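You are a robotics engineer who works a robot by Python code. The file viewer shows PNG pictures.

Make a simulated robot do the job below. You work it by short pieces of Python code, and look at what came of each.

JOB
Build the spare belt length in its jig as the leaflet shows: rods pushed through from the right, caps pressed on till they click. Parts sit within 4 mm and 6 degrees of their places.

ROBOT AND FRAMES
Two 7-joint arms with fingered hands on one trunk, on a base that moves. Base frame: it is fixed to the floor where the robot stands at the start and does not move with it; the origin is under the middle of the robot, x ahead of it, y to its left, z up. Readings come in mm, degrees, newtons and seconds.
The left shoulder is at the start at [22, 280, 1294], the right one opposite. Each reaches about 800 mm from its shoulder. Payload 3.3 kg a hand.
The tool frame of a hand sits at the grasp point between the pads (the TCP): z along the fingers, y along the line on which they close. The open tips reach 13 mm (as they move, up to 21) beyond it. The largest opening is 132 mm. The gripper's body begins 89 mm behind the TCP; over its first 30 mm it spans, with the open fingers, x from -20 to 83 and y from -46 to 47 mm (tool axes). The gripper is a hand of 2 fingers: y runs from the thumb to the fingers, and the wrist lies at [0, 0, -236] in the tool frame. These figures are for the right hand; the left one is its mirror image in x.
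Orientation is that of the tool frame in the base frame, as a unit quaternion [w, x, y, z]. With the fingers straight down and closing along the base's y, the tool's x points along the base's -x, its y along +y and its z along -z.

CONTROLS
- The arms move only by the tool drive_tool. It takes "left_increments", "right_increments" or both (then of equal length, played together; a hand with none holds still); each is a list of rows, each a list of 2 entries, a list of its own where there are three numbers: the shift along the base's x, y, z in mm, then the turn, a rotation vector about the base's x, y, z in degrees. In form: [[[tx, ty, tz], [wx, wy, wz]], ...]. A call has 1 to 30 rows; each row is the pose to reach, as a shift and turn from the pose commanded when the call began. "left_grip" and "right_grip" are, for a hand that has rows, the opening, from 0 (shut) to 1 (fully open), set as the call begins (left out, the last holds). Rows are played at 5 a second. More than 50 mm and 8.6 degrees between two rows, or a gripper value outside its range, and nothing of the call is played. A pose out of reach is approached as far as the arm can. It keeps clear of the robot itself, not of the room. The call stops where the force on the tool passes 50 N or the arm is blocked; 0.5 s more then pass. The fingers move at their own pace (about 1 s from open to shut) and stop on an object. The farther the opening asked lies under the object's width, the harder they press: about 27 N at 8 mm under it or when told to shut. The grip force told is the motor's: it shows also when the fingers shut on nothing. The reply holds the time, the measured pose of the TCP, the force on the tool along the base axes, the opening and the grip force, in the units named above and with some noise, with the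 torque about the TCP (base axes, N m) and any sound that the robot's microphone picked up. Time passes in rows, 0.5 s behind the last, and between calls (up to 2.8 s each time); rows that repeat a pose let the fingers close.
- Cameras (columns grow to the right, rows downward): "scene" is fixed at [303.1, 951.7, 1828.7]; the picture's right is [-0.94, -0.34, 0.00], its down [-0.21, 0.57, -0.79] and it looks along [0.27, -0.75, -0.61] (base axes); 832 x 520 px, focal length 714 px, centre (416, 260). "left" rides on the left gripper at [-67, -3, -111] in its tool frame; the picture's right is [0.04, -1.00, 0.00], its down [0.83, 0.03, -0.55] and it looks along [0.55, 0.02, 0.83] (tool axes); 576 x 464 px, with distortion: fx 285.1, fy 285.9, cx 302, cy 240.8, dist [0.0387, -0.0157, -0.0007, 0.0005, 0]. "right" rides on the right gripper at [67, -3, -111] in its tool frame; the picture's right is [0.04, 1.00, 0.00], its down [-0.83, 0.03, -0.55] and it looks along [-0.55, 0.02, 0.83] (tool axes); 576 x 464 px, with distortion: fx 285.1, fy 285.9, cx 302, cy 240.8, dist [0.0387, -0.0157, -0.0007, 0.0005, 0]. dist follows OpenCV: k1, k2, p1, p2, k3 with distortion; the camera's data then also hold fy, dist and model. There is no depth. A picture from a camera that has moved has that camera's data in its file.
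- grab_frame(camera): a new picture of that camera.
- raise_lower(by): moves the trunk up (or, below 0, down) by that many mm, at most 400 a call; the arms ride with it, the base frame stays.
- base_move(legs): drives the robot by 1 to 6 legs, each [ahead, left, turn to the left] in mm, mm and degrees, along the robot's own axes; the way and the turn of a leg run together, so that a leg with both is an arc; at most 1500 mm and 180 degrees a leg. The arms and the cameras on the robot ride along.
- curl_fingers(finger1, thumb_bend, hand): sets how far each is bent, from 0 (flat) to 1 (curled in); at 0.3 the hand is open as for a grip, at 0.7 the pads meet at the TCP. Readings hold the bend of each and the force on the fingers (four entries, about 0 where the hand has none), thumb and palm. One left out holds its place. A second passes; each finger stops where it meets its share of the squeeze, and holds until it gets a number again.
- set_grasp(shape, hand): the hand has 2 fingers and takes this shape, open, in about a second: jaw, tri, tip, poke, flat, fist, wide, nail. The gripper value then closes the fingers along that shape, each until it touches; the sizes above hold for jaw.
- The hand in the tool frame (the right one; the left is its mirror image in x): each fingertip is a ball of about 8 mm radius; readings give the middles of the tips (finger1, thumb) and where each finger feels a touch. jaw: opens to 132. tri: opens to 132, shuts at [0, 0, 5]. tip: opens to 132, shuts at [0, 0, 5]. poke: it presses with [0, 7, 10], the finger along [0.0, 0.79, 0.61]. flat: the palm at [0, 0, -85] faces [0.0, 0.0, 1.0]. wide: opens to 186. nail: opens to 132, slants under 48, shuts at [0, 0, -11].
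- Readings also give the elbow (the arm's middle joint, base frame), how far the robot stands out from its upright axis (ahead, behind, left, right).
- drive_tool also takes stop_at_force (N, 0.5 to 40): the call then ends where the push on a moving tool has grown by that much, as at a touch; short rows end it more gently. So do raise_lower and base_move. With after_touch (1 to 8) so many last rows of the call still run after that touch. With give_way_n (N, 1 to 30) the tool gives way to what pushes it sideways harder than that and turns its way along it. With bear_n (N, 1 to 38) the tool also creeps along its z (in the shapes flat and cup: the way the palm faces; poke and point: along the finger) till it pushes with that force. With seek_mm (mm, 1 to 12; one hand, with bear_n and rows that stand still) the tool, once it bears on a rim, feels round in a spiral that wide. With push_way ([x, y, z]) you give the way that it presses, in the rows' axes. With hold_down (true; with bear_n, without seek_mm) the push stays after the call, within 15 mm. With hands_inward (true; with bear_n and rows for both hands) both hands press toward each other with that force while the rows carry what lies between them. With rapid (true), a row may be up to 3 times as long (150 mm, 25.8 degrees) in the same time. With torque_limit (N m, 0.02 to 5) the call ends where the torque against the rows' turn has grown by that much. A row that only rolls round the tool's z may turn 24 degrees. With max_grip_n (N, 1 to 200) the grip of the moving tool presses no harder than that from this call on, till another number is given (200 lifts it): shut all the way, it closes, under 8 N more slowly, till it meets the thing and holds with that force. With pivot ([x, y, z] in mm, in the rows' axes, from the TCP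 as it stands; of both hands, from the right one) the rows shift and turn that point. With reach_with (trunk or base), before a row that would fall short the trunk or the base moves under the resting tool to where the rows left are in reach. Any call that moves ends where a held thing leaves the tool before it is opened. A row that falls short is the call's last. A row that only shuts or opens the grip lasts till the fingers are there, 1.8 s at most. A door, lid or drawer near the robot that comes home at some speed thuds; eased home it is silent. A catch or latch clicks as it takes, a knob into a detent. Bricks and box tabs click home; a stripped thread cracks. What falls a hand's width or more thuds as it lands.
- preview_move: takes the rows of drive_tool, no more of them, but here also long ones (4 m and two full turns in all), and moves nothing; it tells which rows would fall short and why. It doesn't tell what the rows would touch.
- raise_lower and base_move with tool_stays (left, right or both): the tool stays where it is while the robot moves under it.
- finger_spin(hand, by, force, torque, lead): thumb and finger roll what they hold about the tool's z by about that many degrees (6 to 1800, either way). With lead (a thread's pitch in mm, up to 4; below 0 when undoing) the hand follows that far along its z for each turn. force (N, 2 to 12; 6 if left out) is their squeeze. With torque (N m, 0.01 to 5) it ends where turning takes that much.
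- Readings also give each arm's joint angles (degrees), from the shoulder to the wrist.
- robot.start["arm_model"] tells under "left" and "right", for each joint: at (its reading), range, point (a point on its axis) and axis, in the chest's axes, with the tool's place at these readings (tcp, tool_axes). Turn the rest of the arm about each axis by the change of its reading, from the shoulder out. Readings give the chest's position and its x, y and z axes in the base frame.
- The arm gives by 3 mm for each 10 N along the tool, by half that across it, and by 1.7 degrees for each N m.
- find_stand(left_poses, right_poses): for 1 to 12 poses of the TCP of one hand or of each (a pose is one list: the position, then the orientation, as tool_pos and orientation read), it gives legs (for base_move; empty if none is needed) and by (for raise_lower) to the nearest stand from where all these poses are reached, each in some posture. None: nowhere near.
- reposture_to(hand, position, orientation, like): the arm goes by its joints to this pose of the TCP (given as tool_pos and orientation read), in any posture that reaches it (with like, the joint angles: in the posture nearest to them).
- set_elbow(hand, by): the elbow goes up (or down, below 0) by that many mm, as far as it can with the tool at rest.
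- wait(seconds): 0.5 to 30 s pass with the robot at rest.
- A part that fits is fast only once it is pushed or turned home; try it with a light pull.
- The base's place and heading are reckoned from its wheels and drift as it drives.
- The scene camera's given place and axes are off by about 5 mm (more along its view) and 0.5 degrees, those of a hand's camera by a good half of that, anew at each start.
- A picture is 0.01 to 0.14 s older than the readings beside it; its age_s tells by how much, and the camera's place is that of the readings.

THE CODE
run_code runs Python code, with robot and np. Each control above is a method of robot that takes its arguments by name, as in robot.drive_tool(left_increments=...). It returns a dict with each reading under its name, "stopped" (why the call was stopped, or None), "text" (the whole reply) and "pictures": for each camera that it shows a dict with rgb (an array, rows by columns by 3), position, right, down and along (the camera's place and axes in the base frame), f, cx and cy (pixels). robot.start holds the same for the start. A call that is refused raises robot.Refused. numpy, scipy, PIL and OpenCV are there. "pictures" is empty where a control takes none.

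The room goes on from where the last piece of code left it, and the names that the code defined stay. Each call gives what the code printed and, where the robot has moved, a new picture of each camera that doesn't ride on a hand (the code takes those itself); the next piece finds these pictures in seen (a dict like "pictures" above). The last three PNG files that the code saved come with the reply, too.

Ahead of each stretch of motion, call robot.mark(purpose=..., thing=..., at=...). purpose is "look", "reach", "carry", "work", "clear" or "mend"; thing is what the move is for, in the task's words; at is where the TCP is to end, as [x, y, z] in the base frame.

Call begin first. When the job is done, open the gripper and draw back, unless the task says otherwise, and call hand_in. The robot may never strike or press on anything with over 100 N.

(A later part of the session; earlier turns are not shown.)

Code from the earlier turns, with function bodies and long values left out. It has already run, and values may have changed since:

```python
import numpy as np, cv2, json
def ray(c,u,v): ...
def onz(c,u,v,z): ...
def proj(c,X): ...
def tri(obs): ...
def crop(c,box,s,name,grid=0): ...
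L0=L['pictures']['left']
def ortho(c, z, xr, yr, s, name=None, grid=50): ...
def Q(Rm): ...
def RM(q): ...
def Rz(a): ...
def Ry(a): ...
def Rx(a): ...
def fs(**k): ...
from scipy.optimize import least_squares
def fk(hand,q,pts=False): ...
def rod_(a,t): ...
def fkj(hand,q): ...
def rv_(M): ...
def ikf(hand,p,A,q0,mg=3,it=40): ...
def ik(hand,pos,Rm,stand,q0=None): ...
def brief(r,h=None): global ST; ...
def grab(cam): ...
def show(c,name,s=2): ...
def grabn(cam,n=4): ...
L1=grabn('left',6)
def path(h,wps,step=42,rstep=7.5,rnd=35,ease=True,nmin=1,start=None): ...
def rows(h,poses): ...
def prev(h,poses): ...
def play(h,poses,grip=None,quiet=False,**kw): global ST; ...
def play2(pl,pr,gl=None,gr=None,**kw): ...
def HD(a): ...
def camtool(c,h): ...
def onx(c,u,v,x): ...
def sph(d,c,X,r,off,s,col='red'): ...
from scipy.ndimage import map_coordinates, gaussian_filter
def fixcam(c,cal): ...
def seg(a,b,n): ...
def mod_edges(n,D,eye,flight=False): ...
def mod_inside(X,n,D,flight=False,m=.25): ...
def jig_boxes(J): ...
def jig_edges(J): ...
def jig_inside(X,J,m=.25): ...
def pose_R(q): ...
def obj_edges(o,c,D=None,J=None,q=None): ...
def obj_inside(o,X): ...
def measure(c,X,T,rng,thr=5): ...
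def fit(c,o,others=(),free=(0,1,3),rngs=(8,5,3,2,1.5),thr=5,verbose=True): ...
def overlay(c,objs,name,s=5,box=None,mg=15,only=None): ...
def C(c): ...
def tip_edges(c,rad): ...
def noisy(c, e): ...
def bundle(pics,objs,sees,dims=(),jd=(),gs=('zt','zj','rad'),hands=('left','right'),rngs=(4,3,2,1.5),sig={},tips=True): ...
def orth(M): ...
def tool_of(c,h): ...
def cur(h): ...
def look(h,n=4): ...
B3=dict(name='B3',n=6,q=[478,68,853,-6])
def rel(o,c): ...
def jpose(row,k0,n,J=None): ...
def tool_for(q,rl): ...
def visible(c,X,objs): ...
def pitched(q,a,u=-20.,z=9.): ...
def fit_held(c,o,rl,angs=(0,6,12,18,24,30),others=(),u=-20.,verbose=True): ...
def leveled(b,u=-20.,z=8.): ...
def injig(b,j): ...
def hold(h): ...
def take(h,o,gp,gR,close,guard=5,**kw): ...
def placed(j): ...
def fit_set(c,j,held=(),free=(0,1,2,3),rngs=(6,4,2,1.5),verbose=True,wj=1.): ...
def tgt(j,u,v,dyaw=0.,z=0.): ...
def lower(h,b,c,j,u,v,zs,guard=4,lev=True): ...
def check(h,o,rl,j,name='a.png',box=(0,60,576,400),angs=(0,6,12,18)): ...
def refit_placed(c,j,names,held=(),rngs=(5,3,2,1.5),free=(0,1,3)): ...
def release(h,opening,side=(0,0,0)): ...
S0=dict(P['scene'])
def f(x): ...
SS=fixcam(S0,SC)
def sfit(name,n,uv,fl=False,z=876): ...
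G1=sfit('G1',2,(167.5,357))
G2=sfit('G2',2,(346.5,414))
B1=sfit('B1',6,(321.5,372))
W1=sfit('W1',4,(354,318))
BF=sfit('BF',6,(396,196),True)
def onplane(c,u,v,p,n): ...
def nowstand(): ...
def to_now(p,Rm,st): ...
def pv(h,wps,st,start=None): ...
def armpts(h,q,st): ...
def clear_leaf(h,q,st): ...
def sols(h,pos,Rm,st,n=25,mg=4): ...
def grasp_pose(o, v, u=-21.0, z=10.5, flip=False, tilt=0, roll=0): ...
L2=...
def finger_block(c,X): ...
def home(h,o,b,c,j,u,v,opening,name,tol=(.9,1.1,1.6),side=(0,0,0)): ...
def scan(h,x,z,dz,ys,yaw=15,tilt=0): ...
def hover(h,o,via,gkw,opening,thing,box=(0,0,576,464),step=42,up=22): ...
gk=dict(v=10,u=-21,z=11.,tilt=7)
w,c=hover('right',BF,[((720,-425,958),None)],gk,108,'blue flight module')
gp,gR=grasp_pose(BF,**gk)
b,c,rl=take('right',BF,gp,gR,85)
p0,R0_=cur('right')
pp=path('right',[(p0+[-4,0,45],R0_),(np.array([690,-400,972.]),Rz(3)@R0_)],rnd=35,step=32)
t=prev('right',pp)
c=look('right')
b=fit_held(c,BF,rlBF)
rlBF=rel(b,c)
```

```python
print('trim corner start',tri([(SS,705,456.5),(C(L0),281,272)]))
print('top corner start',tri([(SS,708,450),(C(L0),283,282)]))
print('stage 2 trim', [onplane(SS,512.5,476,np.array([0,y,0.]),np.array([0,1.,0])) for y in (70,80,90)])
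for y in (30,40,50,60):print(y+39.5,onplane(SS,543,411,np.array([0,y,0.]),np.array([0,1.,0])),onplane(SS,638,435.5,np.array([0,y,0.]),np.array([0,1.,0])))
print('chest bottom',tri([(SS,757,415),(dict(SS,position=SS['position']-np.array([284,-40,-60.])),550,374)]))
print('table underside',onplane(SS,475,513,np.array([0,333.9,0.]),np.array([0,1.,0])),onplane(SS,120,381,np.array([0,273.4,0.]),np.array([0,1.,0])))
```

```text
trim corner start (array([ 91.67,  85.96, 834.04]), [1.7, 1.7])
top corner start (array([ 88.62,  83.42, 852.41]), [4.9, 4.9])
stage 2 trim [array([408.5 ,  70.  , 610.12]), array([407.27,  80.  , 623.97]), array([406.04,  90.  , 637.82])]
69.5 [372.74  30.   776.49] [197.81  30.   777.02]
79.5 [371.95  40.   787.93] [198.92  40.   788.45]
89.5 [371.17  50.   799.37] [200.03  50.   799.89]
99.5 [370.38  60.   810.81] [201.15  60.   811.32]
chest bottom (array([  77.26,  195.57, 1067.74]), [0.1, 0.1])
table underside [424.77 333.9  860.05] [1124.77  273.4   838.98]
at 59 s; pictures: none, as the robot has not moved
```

```python
for tl,ro in ((-5,5),(-8,4),(-3,6)):
    gp,gR=grasp_pose(G1,10,tilt=tl,roll=ro)
    for st in [(276,-15,-58,-60),(276,-15,-64,-60),(276,-15,-64,-45)]:
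        dz=st[3];e,q=ik('left',gp,gR,st,[95,70,-135,35,-65,35,-100]);print(tl,ro,st,e,np.round(q),round(clear_leaf('left',q,st)))
        for W,yw in (((810,255,892),35),):
            seq=[to_now(W,HD(yw),(281,-39.5,0,dz))]
            seq+=[to_now(W,HD(yw),(281+(st[0]-281)*s,-39.5+(st[1]+39.5)*s,st[2]*s,dz)) for s in np.linspace(.1,1,10)]
            seq+=[to_now(p,Rm,st) for p,Rm in (((880,262,900),HD(42)),((950,262,912),gR),((1000,235,912),gR),(gp+[0,0,25],gR),(gp,gR))]
            print('   ',W,prev('left',seq).split('\n')[0][:150])
```

```text
-5 5 (276, -15, -58, -60) 0.4 [  90.   74. -141.   27.  -56.   50. -105.] 73
    (810, 255, 892) every row is in reach
-5 5 (276, -15, -64, -60) 0.4 [  94.   85. -140.   29.  -60.   46. -111.] 74
    (810, 255, 892) every row is in reach
-5 5 (276, -15, -64, -45) 0.3 [  89.   86. -139.   32.  -53.   46. -105.] 76
    (810, 255, 892) every row is in reach
-8 4 (276, -15, -58, -60) 0.2 [  77.   70. -144.   16.  -45.   67.  -97.] 66
    (810, 255, 892) every row is in reach
-8 4 (276, -15, -64, -60) 0.2 [  82.   81. -144.   24.  -48.   61. -102.] 68
    (810, 255, 892) every row is in reach
-8 4 (276, -15, -64, -45) 0.2 [  79.   82. -142.   27.  -41.   60.  -95.] 73
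    (810, 255, 892) every row is in reach
-3 6 (276, -15, -58, -60) 0.2 [  95.   79. -136.   34.  -60.   38. -108.] 82
    (810, 255, 892) every row is in reach
-3 6 (276, -15, -64, -60) 0.3 [ 100.   89. -134.   34.  -66.   32. -116.] 85
    (810, 255, 892) every row is in reach
-3 6 (276, -15, -64, -45) 0.2 [  95.   89. -135.   37.  -58.   35. -110.] 84
    (810, 255, 892) every row is in reach
at 59 s; pictures: scene
```

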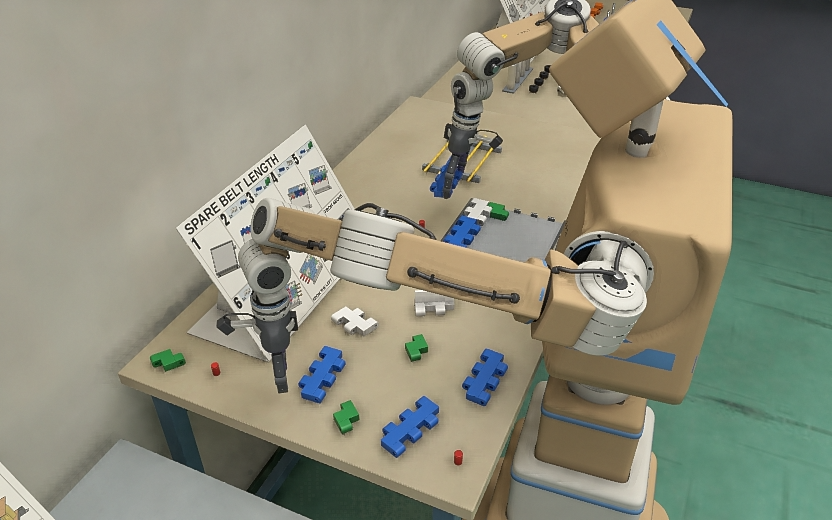

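```python
gk1=dict(v=10,tilt=-3,roll=6);gp,gR=grasp_pose(G1,**gk1)
robot.mark(purpose='reach',thing='far green belt module',at=gp.tolist())
play('left',path('left',[(np.array([810,255,894.]),HD(35))],step=25))
r=robot.base_move(legs=[[-14,22,-60]],tool_stays='left');brief(r);print(r['text'].split('\n')[0:3],r['stands out'])
c=look('right');b=fit_held(c,BF,rlBF);rlBF=rel(b,c);print(rlBF[0])
L3=look('left');show(L3,'a.png')
```

```text
stopped=None t=60.6 base=[280.6, -39.5, -0.0]
 left: pos=[810.9, 255.4, 894.0] q=[0.0, -0.3, 0.954, -0.002] F=[-0.1, 0.2, -0.3] M=[-0.01, -0.02, 0.01] w=30.4 gf=0.0 j=[97.0, 10.9, -132.3, 42.1, -63.8, 33.7, -108.0]
stopped=None t=65.9 base=[281.0, -26.5, -35.9]
 left: pos=[812.5, 250.5, 893.9] q=[0.0, -0.294, 0.956, -0.001] F=[-0.1, -0.5, 0.8] M=[-0.02, 0.01, -0.03] w=30.4 gf=0.1 j=[112.7, 85.6, -122.2, 103.5, -79.1, -0.8, -92.5]
 right: pos=[394.5, -551.9, 973.5] q=[0.058, 0.309, 0.949, -0.023] F=[-0.2, 0.9, -0.7] M=[0.04, 0.02, 0.01] w=91.0 gf=20.8 j=[117.4, 50.4, -119.3, 107.8, -73.0, 7.0, 55.4]
  !! cut short: leg 1
['clock: 65.9', 'left_tool_pos: [812.5, 250.5, 893.9]', 'left_orientation: [0.0, -0.294, 0.956, -0.001]'] [431.0, 301.0, 628.0, 561.0]
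held [405.1, -573.41, 952.48, -36.11, -0.57, 6.98] (125, 127, 0.29)
[-17.38 -11.04  22.12]
at 66 s; pictures: scene, a.png
```

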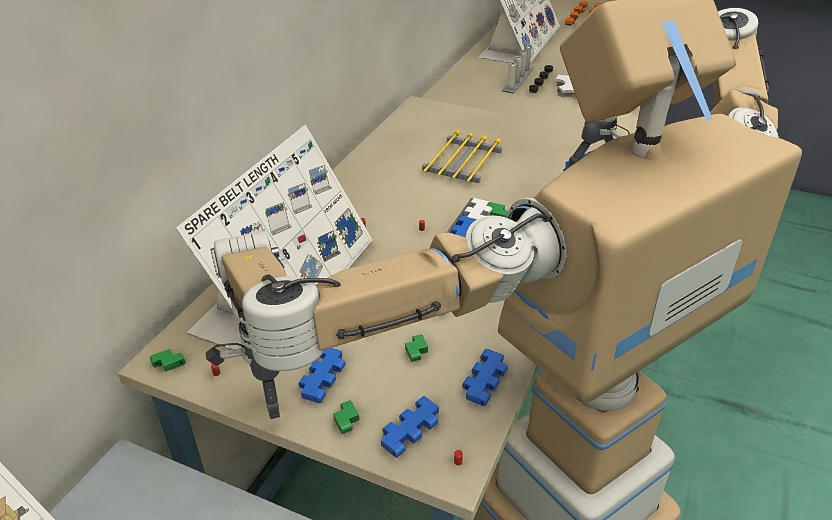

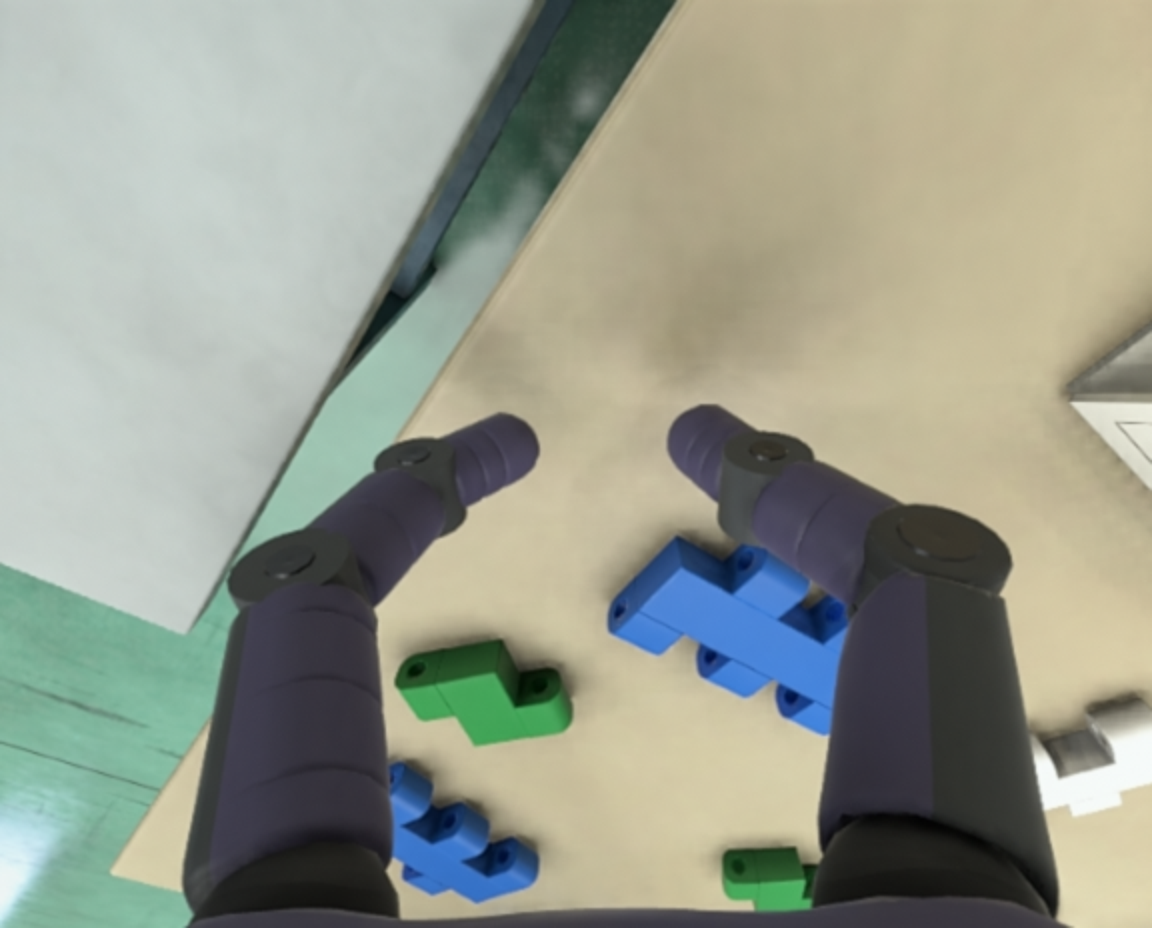

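```python
print(ST['text'])
for o in (B1,G2):
    w=dict(o);fit(C(L3),w,rngs=(8,5,3,2));print(w['q']-o['q'])
for o in (B1,G2,B3):
    w=dict(o);fit(C(L2),w,rngs=(8,5,3,2));print(w['q']-o['q'])
```

```text
clock: 65.9
left_tool_pos: [812.5, 250.5, 893.9]
left_orientation: [0.0, -0.294, 0.956, -0.001]
left_ft_force: [-0.1, -0.5, 0.8]
left_moment: [-0.02, 0.01, -0.03]
left_width: 30.4
left_finger_force: 0.1
left_shape: jaw
left_bend: [0.61, 0.61]
left_finger forces: [0.0, 0.0, 0.1, 0.0, 0.0, 0.0]
left_fingertips: [[0.0, 22.8, 5.0], [-0.5, -23.2, 4.5]]
left_joint angles: [112.7, 85.6, -122.2, 103.5, -79.1, -0.8, -92.5]
left_elbow: [669.2, 393.1, 1239.9]
right_tool_pos: [394.5, -551.9, 973.5]
right_orientation: [0.058, 0.309, 0.949, -0.023]
right_ft_force: [-0.2, 0.9, -0.7]
right_moment: [0.04, 0.02, 0.01]
right_width: 91.0
right_finger_force: 20.8
right_shape: jaw
right_bend: [0.42, 0.43]
right_finger forces: [20.8, 0.0, 0.0, 0.0, 20.8, 0.1]
right_fingertips: [[0.1, 54.7, 6.3], [-0.7, -54.7, 4.9]]
right_touch: [[0.0, 49.1, 5.9], [0.3, -49.9, 2.8]]
right_joint angles: [117.4, 50.4, -119.3, 107.8, -73.0, 7.0, 55.4]
right_elbow: [162.8, -543.5, 1315.9]
trunk travel left (down, up): [-517.0, 244.0]
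robot x, y, heading: [281.0, -26.5, -35.9]
stands out: [431.0, 301.0, 628.0, 561.0]
chest position: [284.8, -27.0, 1235.9]
chest axes: [[0.8085, -0.5882, -0.019], [0.5883, 0.8087, -0.0006], [0.0157, -0.0107, 0.9998]]
cut short: leg 1
B1 [769.73, 155.04, 860.0, -3.22] edges/vis/med (40, 99, 0.22)
[ 5.05 -0.43  0.   -1.29]
G2 [686.75, 228.31, 860.0, -43.7] edges/vis/med (38, 64, 0.31)
[ 4.08 -4.77  0.   -1.  ]
B1 [763.49, 154.8, 860.0, -2.16] edges/vis/med (80, 80, 0.16)
[-1.19 -0.67  0.   -0.23]
G2 [682.2, 232.32, 860.0, -43.26] edges/vis/med (68, 68, 0.17)
[-0.48 -0.76  0.   -0.56]
B3 [478.99, 62.22, 860.0, -8.71] edges/vis/med (50, 53, 0.15)
[-3.36 -1.72  0.    0.37]
at 66 s; pictures: none, as the robot has not moved
```

```python
n0=nowstand();print(n0)
for W in ((930,262,908),(945,258,912),(960,262,915)):
  for st in [(278,-14,-56,n0[3]),(278,-14,-60,n0[3])]:
    pa=path('left',[(np.array(W,float),gR)],step=35)
    seq=pa+[to_now(W,gR,(n0[0]+(st[0]-n0[0])*s,n0[1]+(st[1]-n0[1])*s,n0[2]+(st[2]-n0[2])*s,n0[3])) for s in np.linspace(.1,1,10)]
    seq+=[to_now(p,Rm,st) for p,Rm in (((1000,235,915),gR),(gp+[0,0,25],gR),(gp,gR))]
    q=ST['left_joint angles'];qs=[]
    for p,Rm in seq:
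        e,q=ik('left',p,Rm,n0,q);qs.append(q)
    print(W,st,prev('left',seq).split('\n')[0][:150]);print(np.round(qs[len(pa)-1]),np.round(qs[-4]),np.round(qs[-1]),round(clear_leaf('left',qs[-1],st)))
```

```text
(281.0, -26.5, -35.9, -56.899999999999864)
(930, 262, 908) (278, -14, -56, -56.899999999999864) every row is in reach
[ 105.   69. -125.   62.  -69.   19. -101.] [  95.  109.  -98.   76.  -81.    4. -108.] [  81.   71. -120.   22.  -66.   39. -116.] 78
(930, 262, 908) (278, -14, -60, -56.899999999999864) every row is in reach
[ 105.   69. -125.   62.  -69.   19. -101.] [  93.  116.  -97.   77.  -81.    5. -110.] [  75.   79. -107.   23.  -70.   33. -121.] 84
(945, 258, 912) (278, -14, -56, -56.899999999999864) every row is in reach
[ 104.   65. -126.   54.  -69.   23. -103.] [  92.  105.  -97.   70.  -81.    6. -110.] [  81.   71. -120.   22.  -66.   39. -116.] 78
(945, 258, 912) (278, -14, -60, -56.899999999999864) every row is in reach
[ 104.   65. -126.   54.  -69.   23. -103.] [  91.  112.  -96.   71.  -81.    6. -112.] [  75.   79. -107.   23.  -70.   33. -121.] 84
(960, 262, 915) (278, -14, -56, -56.899999999999864) every row is in reach
[ 101.   60. -128.   44.  -68.   29. -107.] [  89.  102.  -95.   63.  -81.    8. -114.] [  81.   71. -120.   22.  -66.   39. -115.] 78
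(960, 262, 915) (278, -14, -60, -56.899999999999864) every row is in reach
[ 101.   60. -128.   44.  -68.   29. -107.] [  89.  109.  -95.   64.  -81.    8. -115.] [  75.   79. -106.   22.  -70.   33. -121.] 84
at 66 s; pictures: scene
```

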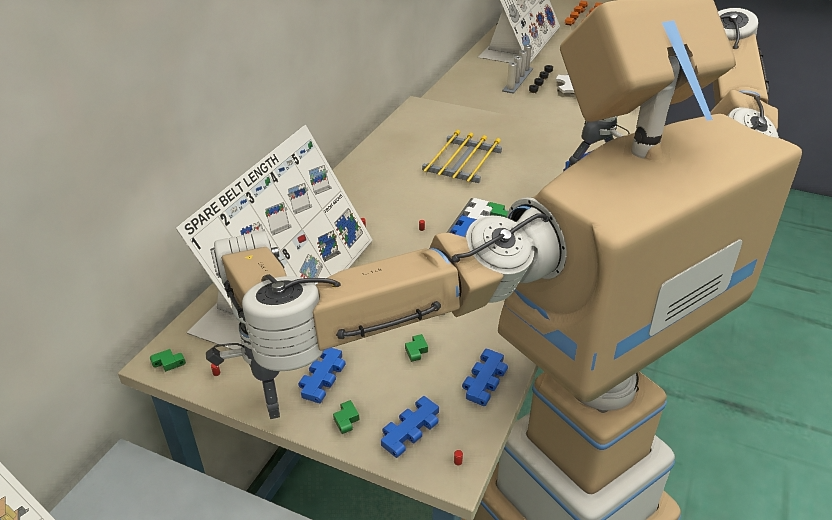

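```python
X,e=tri([(C(L3),93.5,316),(C(L1),40,230),(C(L2),130,300)]);print(X,e)
X,e=tri([(C(L3),93.5,316),(C(L1),40,230)]);print(X,e)
print(onz(SS,122,440,X[2]),onz(SS,310,519,X[2]),[onz(SS,55,519,z) for z in (X[2],900,1000)],[onz(SS,0,463,z) for z in (900,1000,1100)])
ortho(C(L3),X[2],(400,1000),(250,800),1.5,'a.png',50)
```

```text
[512.66 354.06 788.21] [21.7, 33.1, 16.5]
[503.56 367.76 783.34] [26.2, 26.2]
[1076.07  353.36  783.34] [685.25 384.54 783.34] [array([1077.79,  522.1 ,  783.34]), array([991.04, 569.85, 900.  ]), array([ 916.67,  610.78, 1000.  ])] [array([1140.74,  519.59,  900.  ]), array([1050.26,  565.94, 1000.  ]), array([ 959.78,  612.28, 1100.  ])]
at 66 s; pictures: a.png
```

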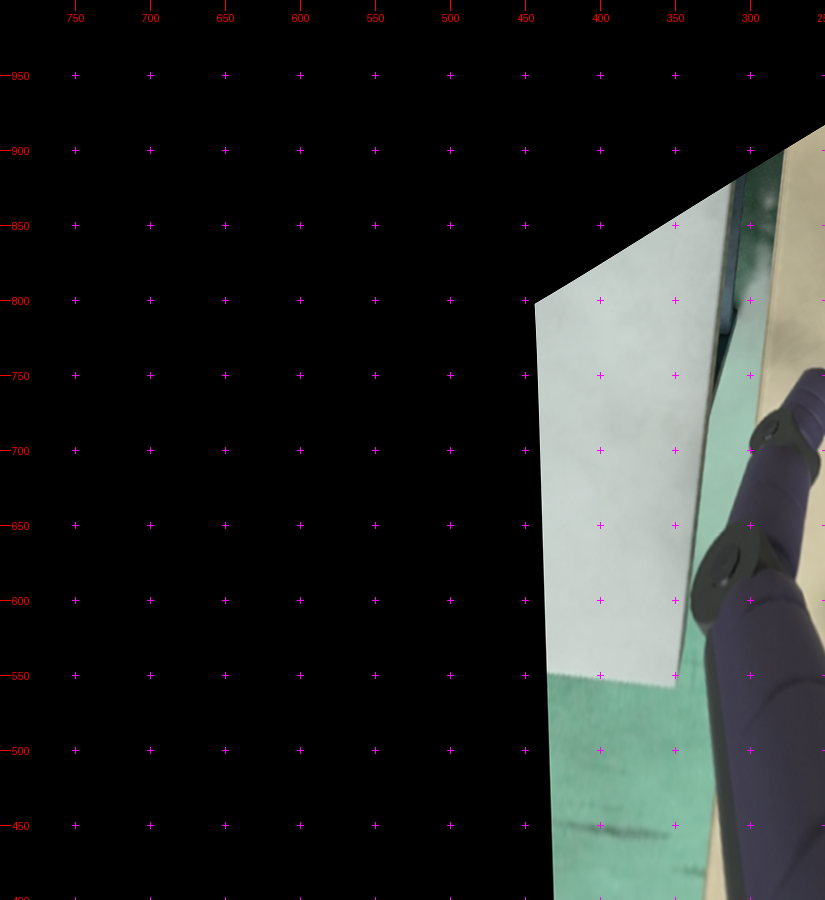

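```python
for hd in (-48,-52,-56):
  for tl,ro in ((-3,6),(0,6),(2,7),(0,8)):
    g_,R_=grasp_pose(G1,10,tilt=tl,roll=ro);st=(280,-10,hd,-57)
    e,q=ik('left',g_,R_,st,[95,70,-135,35,-65,35,-100]);print(hd,tl,ro,e,np.round(q),round(clear_leaf('left',q,st)),np.round(armpts('left',q,st)[4]))
```

```text
-48 -3 6 0.2 [  87.   57. -141.   24.  -51.   50.  -97.] 77 [ 986.  197. 1158.]
-48 0 6 0.3 [  91.   61. -135.   32.  -56.   37.  -99.] 78 [ 983.  195. 1167.]
-48 2 7 0.1 [  93.   65. -130.   39.  -58.   28.  -99.] 81 [ 978.  199. 1172.]
-48 0 8 0.1 [  93.   65. -131.   37.  -57.   32. -100.] 88 [ 979.  207. 1170.]
-52 -3 6 0.5 [  91.   67. -136.   31.  -57.   41. -102.] 81 [ 993.  202. 1166.]
-52 0 6 0.1 [  95.   71. -132.   39.  -59.   31. -102.] 80 [ 988.  200. 1172.]
-52 2 7 0.2 [  97.   74. -128.   46.  -60.   22. -101.] 81 [ 981.  204. 1175.]
-52 0 8 0.2 [  96.   74. -129.   43.  -59.   26. -102.] 88 [ 983.  212. 1173.]
-56 -3 6 0.3 [  95.   76. -134.   36.  -60.   36. -106.] 85 [ 998.  206. 1170.]
-56 0 6 0.0 [  99.   80. -130.   43.  -62.   25. -105.] 82 [ 992.  205. 1175.]
-56 2 7 0.3 [ 101.   83. -127.   49.  -63.   18. -104.] 81 [ 985.  208. 1177.]
-56 0 8 0.3 [ 100.   83. -128.   47.  -62.   22. -105.] 88 [ 986.  216. 1176.]
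at 66 s; pictures: none, as the robot has not moved
```

```python
gk1=dict(v=10,tilt=-1,roll=6.5);G1n=dict(G1,q=G1['q']+[2,-3,0,-.6]);gp,gR=grasp_pose(G1n,**gk1)
st=(280,-13,-50,n0[3]);Wp,WR=to_now((988,256,918),gR,st);print(Wp)
pa=path('left',[(Wp,WR)],step=38)
t=prev('left',pa+[to_now(p,gR,st) for p in (gp+[-10,12,40],gp+[0,0,22],gp)]);print(t)
d=Rz(-n0[2]+7)@np.array([st[0]-n0[0],st[1]-n0[1],0]);print(d)
if 'every row' in t:
    robot.mark(purpose='reach',thing='far green belt module',at=gp.tolist())
    play('left',pa)
    r=robot.base_move(legs=[[float(d[0]),float(d[1]),-14.1]]);brief(r)
    L4=look('left');show(L4,'a.png')
```

```text
[902.14 406.88 918.  ]
every row is in reach
left fingertips at the last pose, as now bent (base frame): [[936.0, 379.0, 869.0], [977.0, 358.0, 875.0]]
[-9.92  9.21  0.  ]
stopped=None t=68.3 base=[281.0, -26.5, -35.9]
 left: pos=[902.1, 404.7, 917.3] q=[0.023, -0.516, 0.855, -0.054] F=[-0.3, -0.6, -0.5] M=[-0.01, 0.0, -0.01] w=30.4 gf=0.0 j=[110.0, 86.4, -115.8, 53.1, -79.4, 8.7, -114.4]
stopped=None t=69.7 base=[273.7, -9.6, -50.4]
 left: pos=[987.0, 249.3, 917.6] q=[0.015, -0.405, 0.913, -0.055] F=[-0.4, -0.6, 0.2] M=[0.02, -0.01, -0.01] w=30.4 gf=0.1 j=[109.7, 86.2, -115.9, 52.8, -79.3, 9.0, -114.4]
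 right: pos=[259.5, -552.1, 972.9] q=[0.056, 0.426, 0.903, -0.029] F=[0.4, 0.2, -0.8] M=[-0.01, 0.0, -0.01] w=91.0 gf=20.4 j=[117.4, 50.4, -119.3, 107.7, -72.9, 7.0, 55.3]
at 70 s; pictures: scene, a.png
```

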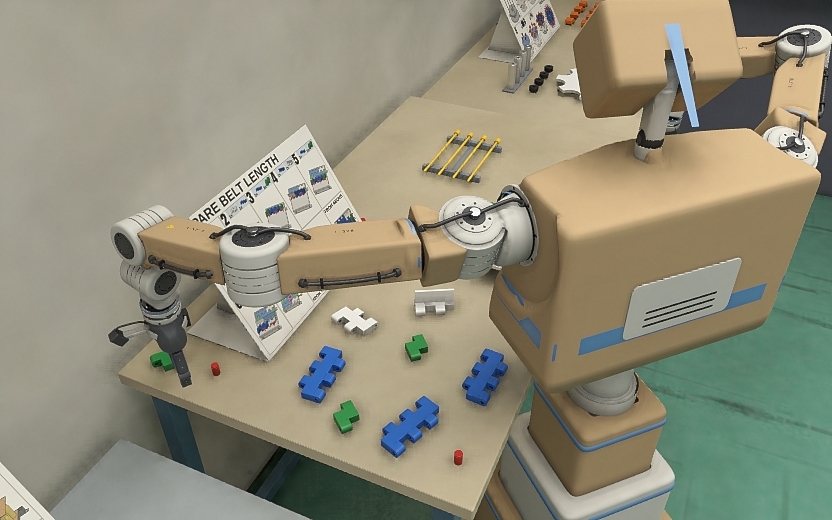

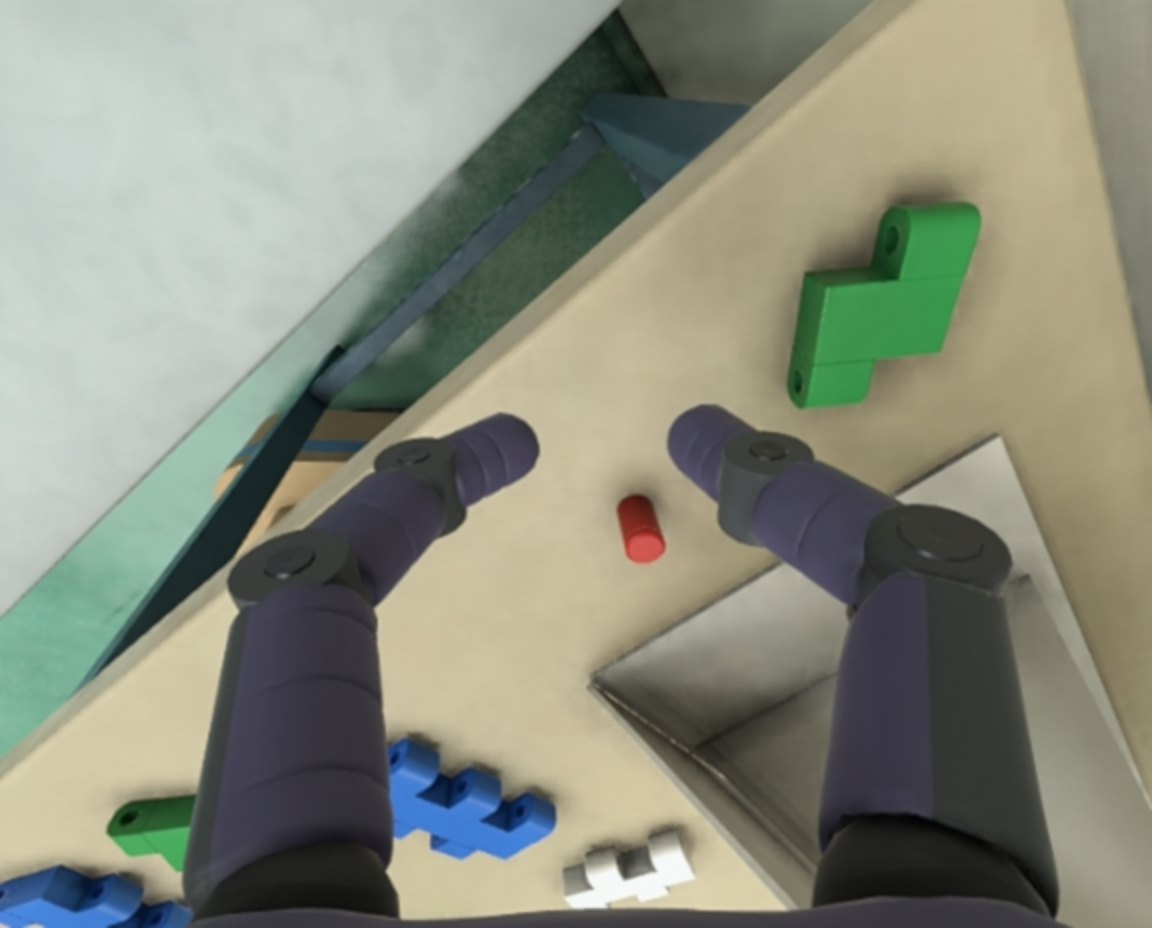

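```python
w=dict(G1n);fit(C(L4),w,rngs=(16,10,6,3,2));fit(C(L4),w,free=(0,1,2,3),rngs=(3,2,1.5));overlay(C(L4),[w],'b.png',mg=30)
gp,gR=grasp_pose(w,**gk1);print(gp, 'drift',w['q']-G1['q'])
pp=path('left',[(gp+[-6,8,38],gR),(gp+[0,0,22],gR)],step=20,rnd=15)
t=prev('left',pp+[(gp,gR)]);print(len(pp),t)
if 'every row' in t and w['fit'][0]>55:
    play('left',pp)
    c=look('left');L5=c;fit(C(c),w,rngs=(8,5,3,2));fit(C(c),w,free=(0,1,2,3),rngs=(3,2,1.5));overlay(C(c),[w],'a.png',box=(0,0,576,464))
    print('to go',grasp_pose(w,**gk1)[0]-cur('left')[0])
```

```text
G1 [1050.69, 203.15, 860.0, 48.78] edges/vis/med (29, 86, 0.32)
G1 [1050.81, 201.82, 857.96, 47.84] edges/vis/med (29, 85, 0.16)
[1028.65  193.68  873.38] drift [ -0.71 -17.9   -2.04  -0.98]
5 every row is in reach
left fingertips at the last pose, as now bent (base frame): [[1013.0, 210.0, 867.0], [1047.0, 179.0, 874.0]]
at 70 s; pictures: scene, b.png
```

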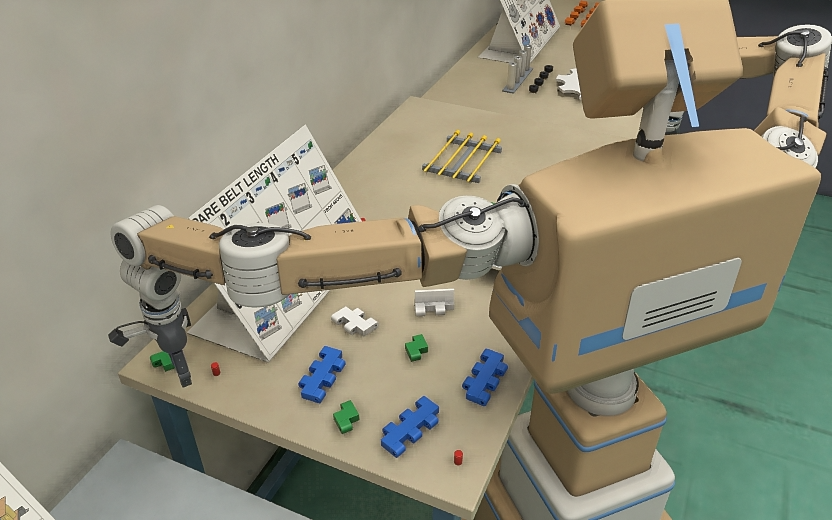

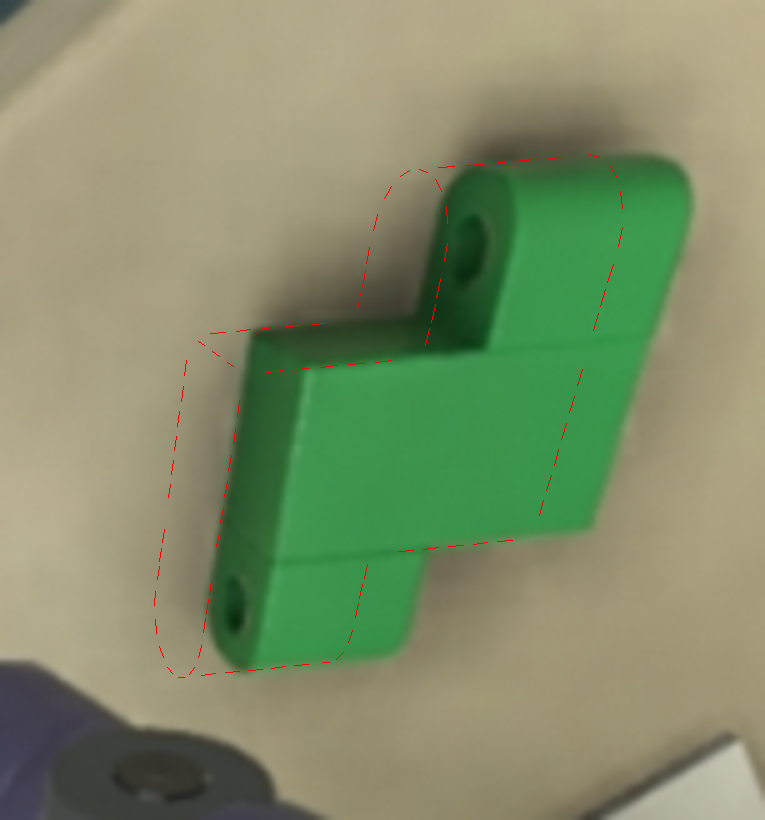

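```python
src3=r'''
def gradimg(c,sg):
    key='g%.1f'%sg
    if key not in c:
        I=c['rgb'].astype(np.float32);gx=np.stack([gaussian_filter(I[...,k],sg,order=(0,1)) for k in range(3)],-1);gy=np.stack([gaussian_filter(I[...,k],sg,order=(1,0)) for k in range(3)],-1)
        c[key]=(gx,gy)
    return c[key]
def coarse(c,objs,held=(),span=24,stepmm=1.5,angs=(-3,-1.5,0,1.5,3),sg=1.6,cap=5.):
    """shift and turn (about the first object) that lays the objects' edges on the picture's"""
    XX=[];TT=[]
    for o in objs:
        X,T=obj_edges(o,c);v=visible(c,X,list(objs)+list(held));XX.append(X[v]);TT.append(T[v])
    X=np.vstack(XX);T=np.vstack(TT)
    if len(X)>260:i=np.linspace(0,len(X)-1,260).astype(int);X=X[i];T=T[i]
    gx,gy=gradimg(c,sg);H,W=gx.shape[:2];c0=np.array(objs[0]['q'][:3],float);best=(-1,)
    g=np.arange(-span,span+.1,stepmm);D=np.array([(a,b,0) for a in g for b in g])
    for a in angs:
        Xa=(X-c0)@Rz(a).T+c0;t=proj(c,Xa+.2*T@Rz(a).T)-proj(c,Xa);t/=np.linalg.norm(t,axis=1)[:,None]+1e-9
        uv=proj(c,(Xa[None]+D[:,None]).reshape(-1,3)).reshape(len(D),len(X),2)
        u=np.clip(np.round(uv[...,0]).astype(int),0,W-1);v=np.clip(np.round(uv[...,1]).astype(int),0,H-1)
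        n=np.linalg.norm(gx[v,u]*(-t[None,:,1:2])+gy[v,u]*t[None,:,0:1],axis=2);al=np.linalg.norm(gx[v,u]*t[None,:,0:1]+gy[v,u]*t[None,:,1:2],axis=2)
        s=np.clip(n-al,0,cap*2).mean(1);k=s.argmax()
        if s[k]>best[0]:best=(s[k],D[k],a)
    return best
def find(c,o,others=(),span=24,angs=(-3,-1.5,0,1.5,3),zfree=True):
    s,d,a=coarse(c,[o],others,span=span,angs=angs);w=dict(o);w['q']=np.array(o['q'][:4],float)+np.r_[d,a]
    fit(c,w,others,rngs=(4,3,2),verbose=not zfree)
    if zfree:fit(c,w,others,free=(0,1,2,3),rngs=(3,2,1.5))
    return w
def find_set(c,j,held=(),span=20,angs=(-2,-1,0,1,2)):
    s,d,a=coarse(c,[j]+placed(j),held,span=span,angs=angs);w=dict(j);w['q']=np.array(j['q'][:4],float)+np.r_[d,a]
    return fit_set(c,w,held,rngs=(4,3,2,1.5))
def drift_from(pairs):
    A=np.array([a['q'][:2] for a,b in pairs]);B=np.array([b['q'][:2] for a,b in pairs]);dy=np.mean([b['q'][3]-a['q'][3] for a,b in pairs])
    def f(x):return np.r_[((A@Rz(x[2])[:2,:2].T+x[:2])-B).ravel()/1.5,(x[2]-dy)/.5]
    return least_squares(f,[0,0,dy]).x
def dr(o,D=None):
    D=DR if D is None else D;q=np.array(o['q'][:4],float);return dict(o,q=np.r_[Rz(D[2])[:2,:2]@q[:2]+D[:2],q[2],q[3]+D[2]])
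def drp(p,D=None):
    D=DR if D is None else D;p=np.array(p,float);return np.r_[Rz(D[2])[:2,:2]@p[:2]+D[:2],p[2:]]
'''
exec(src3)
w=find(C(L4),G1,span=32);overlay(C(L4),[w],'b.png',mg=30)
prs=[(G1,w)]+[(o,find(C(L4),o,span=28,zfree=False)) for o in (B1,W1)]
DR=drift_from(prs);print(DR,[b['q']-dr(a)['q'] for a,b in prs])
gp,gR=grasp_pose(w,**gk1);print(gp)
pp=path('left',[(gp+[-6,8,38],gR),(gp+[0,0,22],gR)],step=20,rnd=15)
t=prev('left',pp+[(gp,gR)]);print(len(pp),t)
```

```text
G1 [1056.26, 196.94, 857.83, 47.85] edges/vis/med (82, 85, 0.21)
B1 [768.28, 140.85, 860.0, 5.05] edges/vis/med (48, 57, 0.44)
W1 [749.14, -20.21, 860.0, 55.24] edges/vis/med (10, 10, 0.2)
[-5.68  3.65 -1.67] [array([ 4.45,  4.34, -2.17,  0.7 ]), array([5.07, 4.12, 0.  , 8.65]), array([-9.52, -8.46,  0.  , -7.19])]
[1034.09  188.79  873.25]
6 every row is in reach
left fingertips at the last pose, as now bent (base frame): [[1018.0, 205.0, 867.0], [1052.0, 174.0, 873.0]]
at 70 s; pictures: scene, b.png
```

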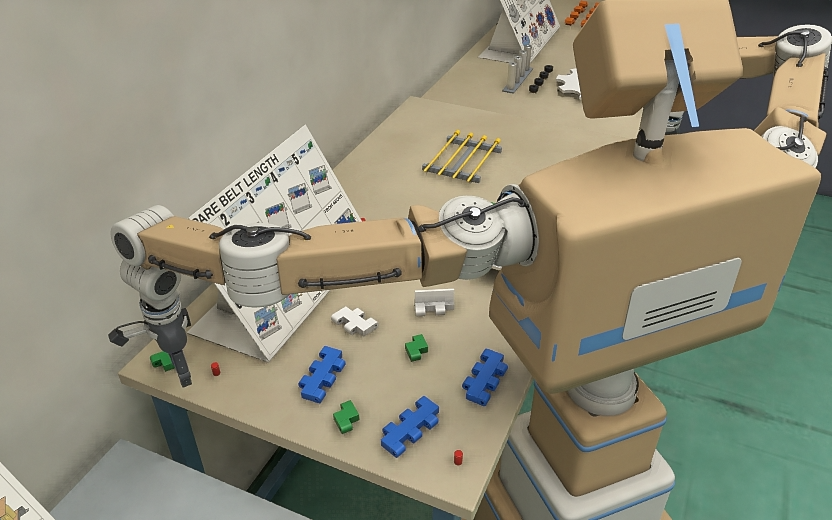

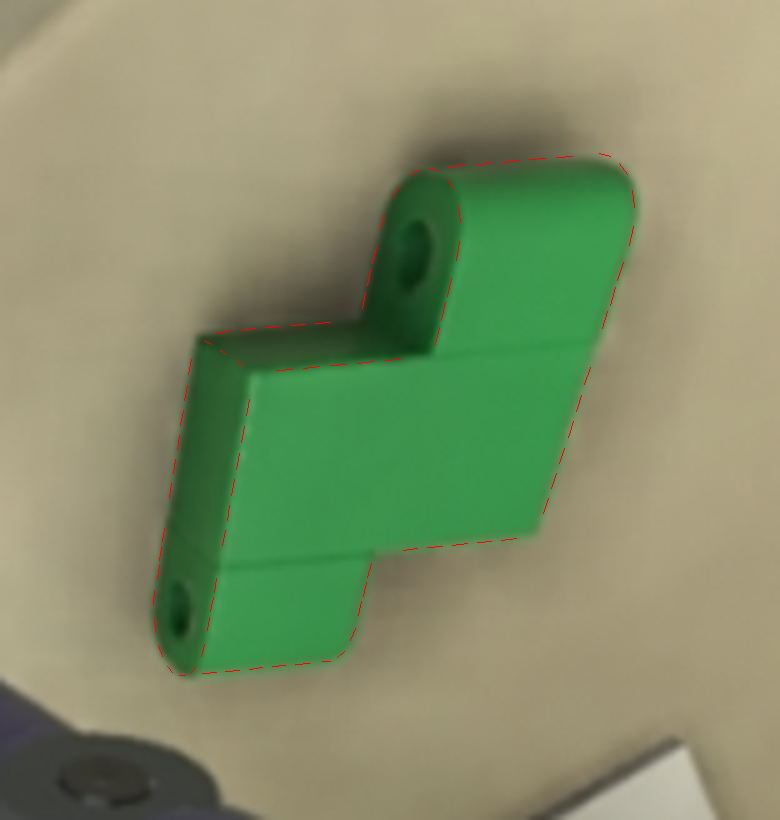

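```python
DR=np.r_[np.array([281,-20.])-Rz(-1.5)[:2,:2]@[281,-20.]+[0,-2],-1.5];print(dr(G1)['q'])
play('left',pp)
c=look('left');L5=c;w=find(C(c),w,span=8);overlay(C(c),[w],'a.png',box=(0,0,576,464))
print('to go',grasp_pose(w,**gk1)[0]-cur('left')[0])
```

```text
[1057.53  197.47  860.     47.32]
stopped=None t=71.4 base=[273.7, -9.6, -50.4]
 left: pos=[1035.4, 191.0, 896.4] q=[0.014, -0.405, 0.913, -0.056] F=[-0.6, -0.2, 0.6] M=[-0.03, 0.0, 0.01] w=30.4 gf=0.1 j=[92.6, 62.4, -126.2, 24.6, -67.8, 35.3, -111.6]
G1 [1056.87, 197.36, 859.72, 47.68] edges/vis/med (81, 85, 0.26)
to go [ -0.18  -0.96 -22.52]
at 71 s; pictures: scene, a.png
```

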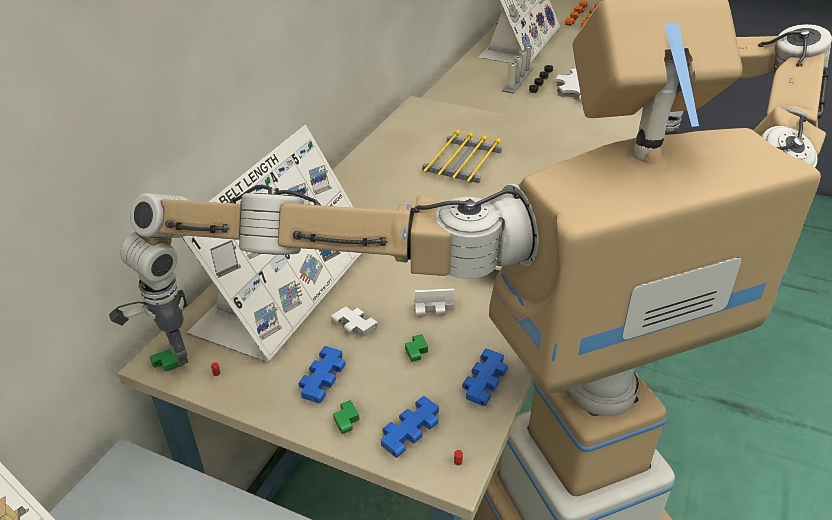

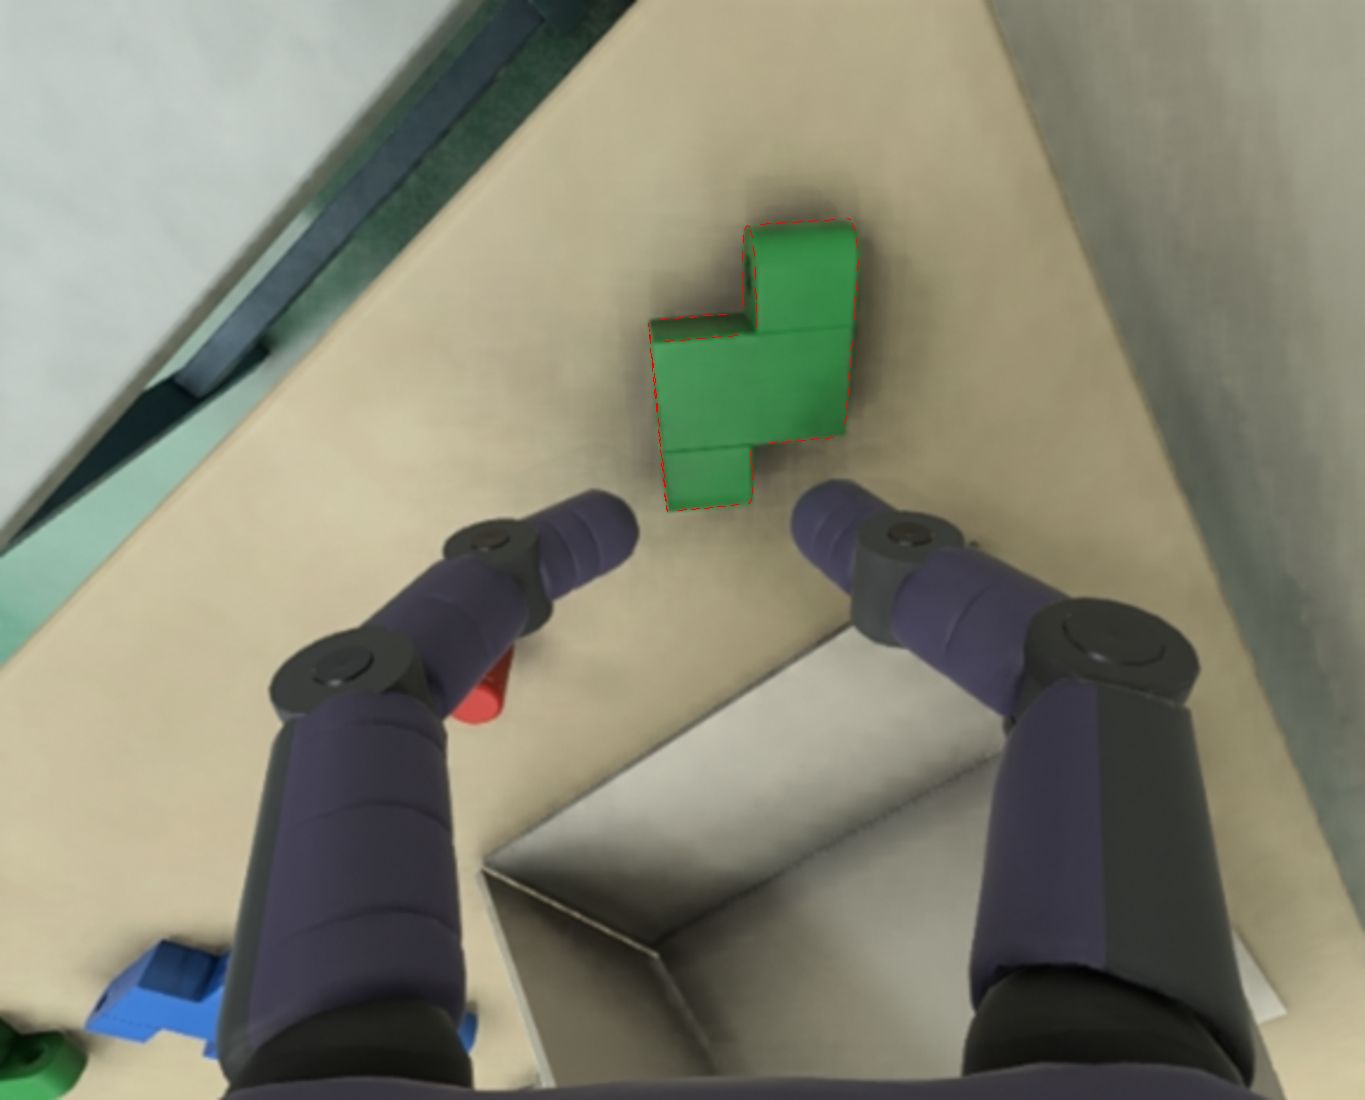

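```python
gp,gR=grasp_pose(w,z=11.8,**gk1)
res=take('left',w,gp,gR,7)
if res:
    b,c,rl=res;b=fit_held(c,G1,rl,angs=(0,));rlG1=rel(b,c);print(rlG1);overlay(C(c),[b],'a.png',mg=50)
```

```text
stopped=None t=72.7 base=[273.7, -9.6, -50.4]
 left: pos=[1033.1, 189.7, 877.3] q=[0.016, -0.406, 0.912, -0.055] F=[0.3, -0.7, 2.2] M=[0.02, 0.05, 0.01] w=30.5 gf=0.0 j=[88.1, 62.5, -123.3, 25.5, -64.4, 34.6, -109.2]
stopped=None t=74.2 base=[273.7, -9.6, -50.4]
 left: pos=[1034.8, 189.4, 875.8] q=[0.014, -0.406, 0.912, -0.057] F=[-0.3, 0.9, 0.2] M=[-0.05, 0.0, 0.02] w=19.2 gf=12.1 j=[87.9, 62.6, -123.2, 25.6, -64.2, 34.5, -109.2]
[10.3, 0.0, 0.1, 0.0, 10.1, 0.0] [[-0.2, 15.2, 3.6], [-0.9, -15.9, 4.2]]
G1 [1054.94, 199.38, 858.96, 50.55] edges/vis/med (67, 74, 0.2)
in hand [-22.4   -7.31  16.22]
held [1055.06, 199.08, 858.87, 50.79, -1.27, 0.53] (65, 72, 0.2)
(array([-22.27,  -7.59,  16.34]), array([[-1.  ,  0.05,  0.01],
       [ 0.05,  0.99, -0.09],
       [-0.02, -0.09, -1.  ]]))
at 74 s; pictures: scene, a.png
```

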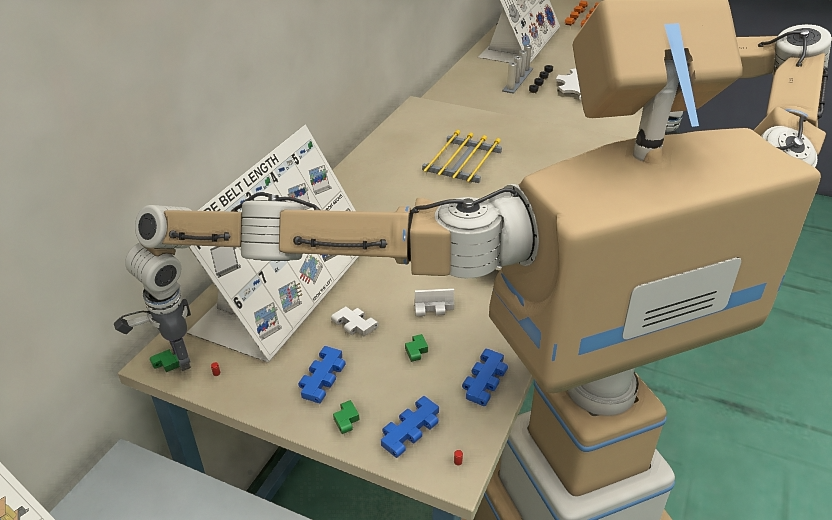

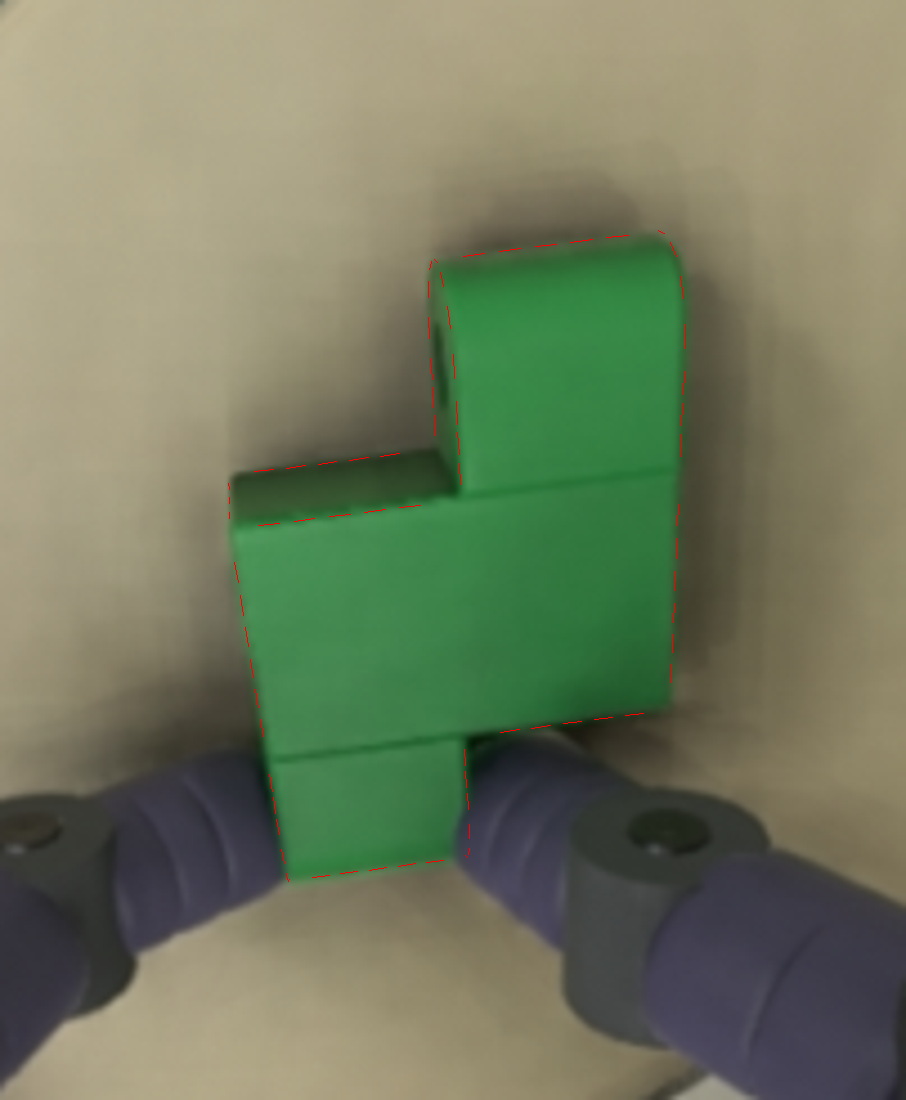

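```python
def arc_to(x,y,hd):
    b=ST['robot x, y, heading'];a=hd-b[2];d=Rz(-(b[2]+a/2))@np.array([x-b[0],y-b[1],0]);k=np.sinc(np.radians(a/2)/np.pi)
    return [round(float(d[0]/k),1),round(float(d[1]/k),1),round(float(a),2)]
p0,R0_=cur('left')
robot.mark(purpose='carry',thing='green belt module to the second row',at=[573,-221,923])
pp=path('left',[(p0+[-3,4,30],R0_),(p0+[-30,35,55],R0_)],rnd=20,step=25);t=prev('left',pp);print(t)
play('left',pp,grip=0.)
c=look('left');b=fit_held(c,G1,rlG1,angs=(0,6,12));rlG1=rel(b,c);print(rlG1,ST['left_finger forces']);overlay(C(c),[b],'a.png',mg=50)
leg=arc_to(225,-262,-10.3);print(leg)
```

```text
every row is in reach
left fingertips at the last pose, as now bent (base frame): [[994.0, 233.0, 925.0], [1016.0, 213.0, 928.0]]
stopped=None t=75.6 base=[273.7, -9.6, -50.4]
 left: pos=[1003.8, 221.1, 929.7] q=[0.016, -0.405, 0.913, -0.057] F=[-0.4, -0.5, -0.6] M=[0.01, 0.02, -0.02] w=18.6 gf=12.3 j=[106.9, 79.0, -114.2, 45.9, -80.1, 11.8, -114.2]
held [1025.41, 228.79, 911.61, 50.24, -2.01, 5.82] (66, 72, 0.24)
(array([-20.81,  -7.7 ,  18.63]), array([[-1.  ,  0.04, -0.08],
       [ 0.05,  1.  , -0.08],
       [ 0.08, -0.08, -0.99]])) [9.6, 0.0, 0.1, 0.0, 9.3, 0.0]
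[87.3, -247.4, 40.1]
at 76 s; pictures: scene, a.png
```

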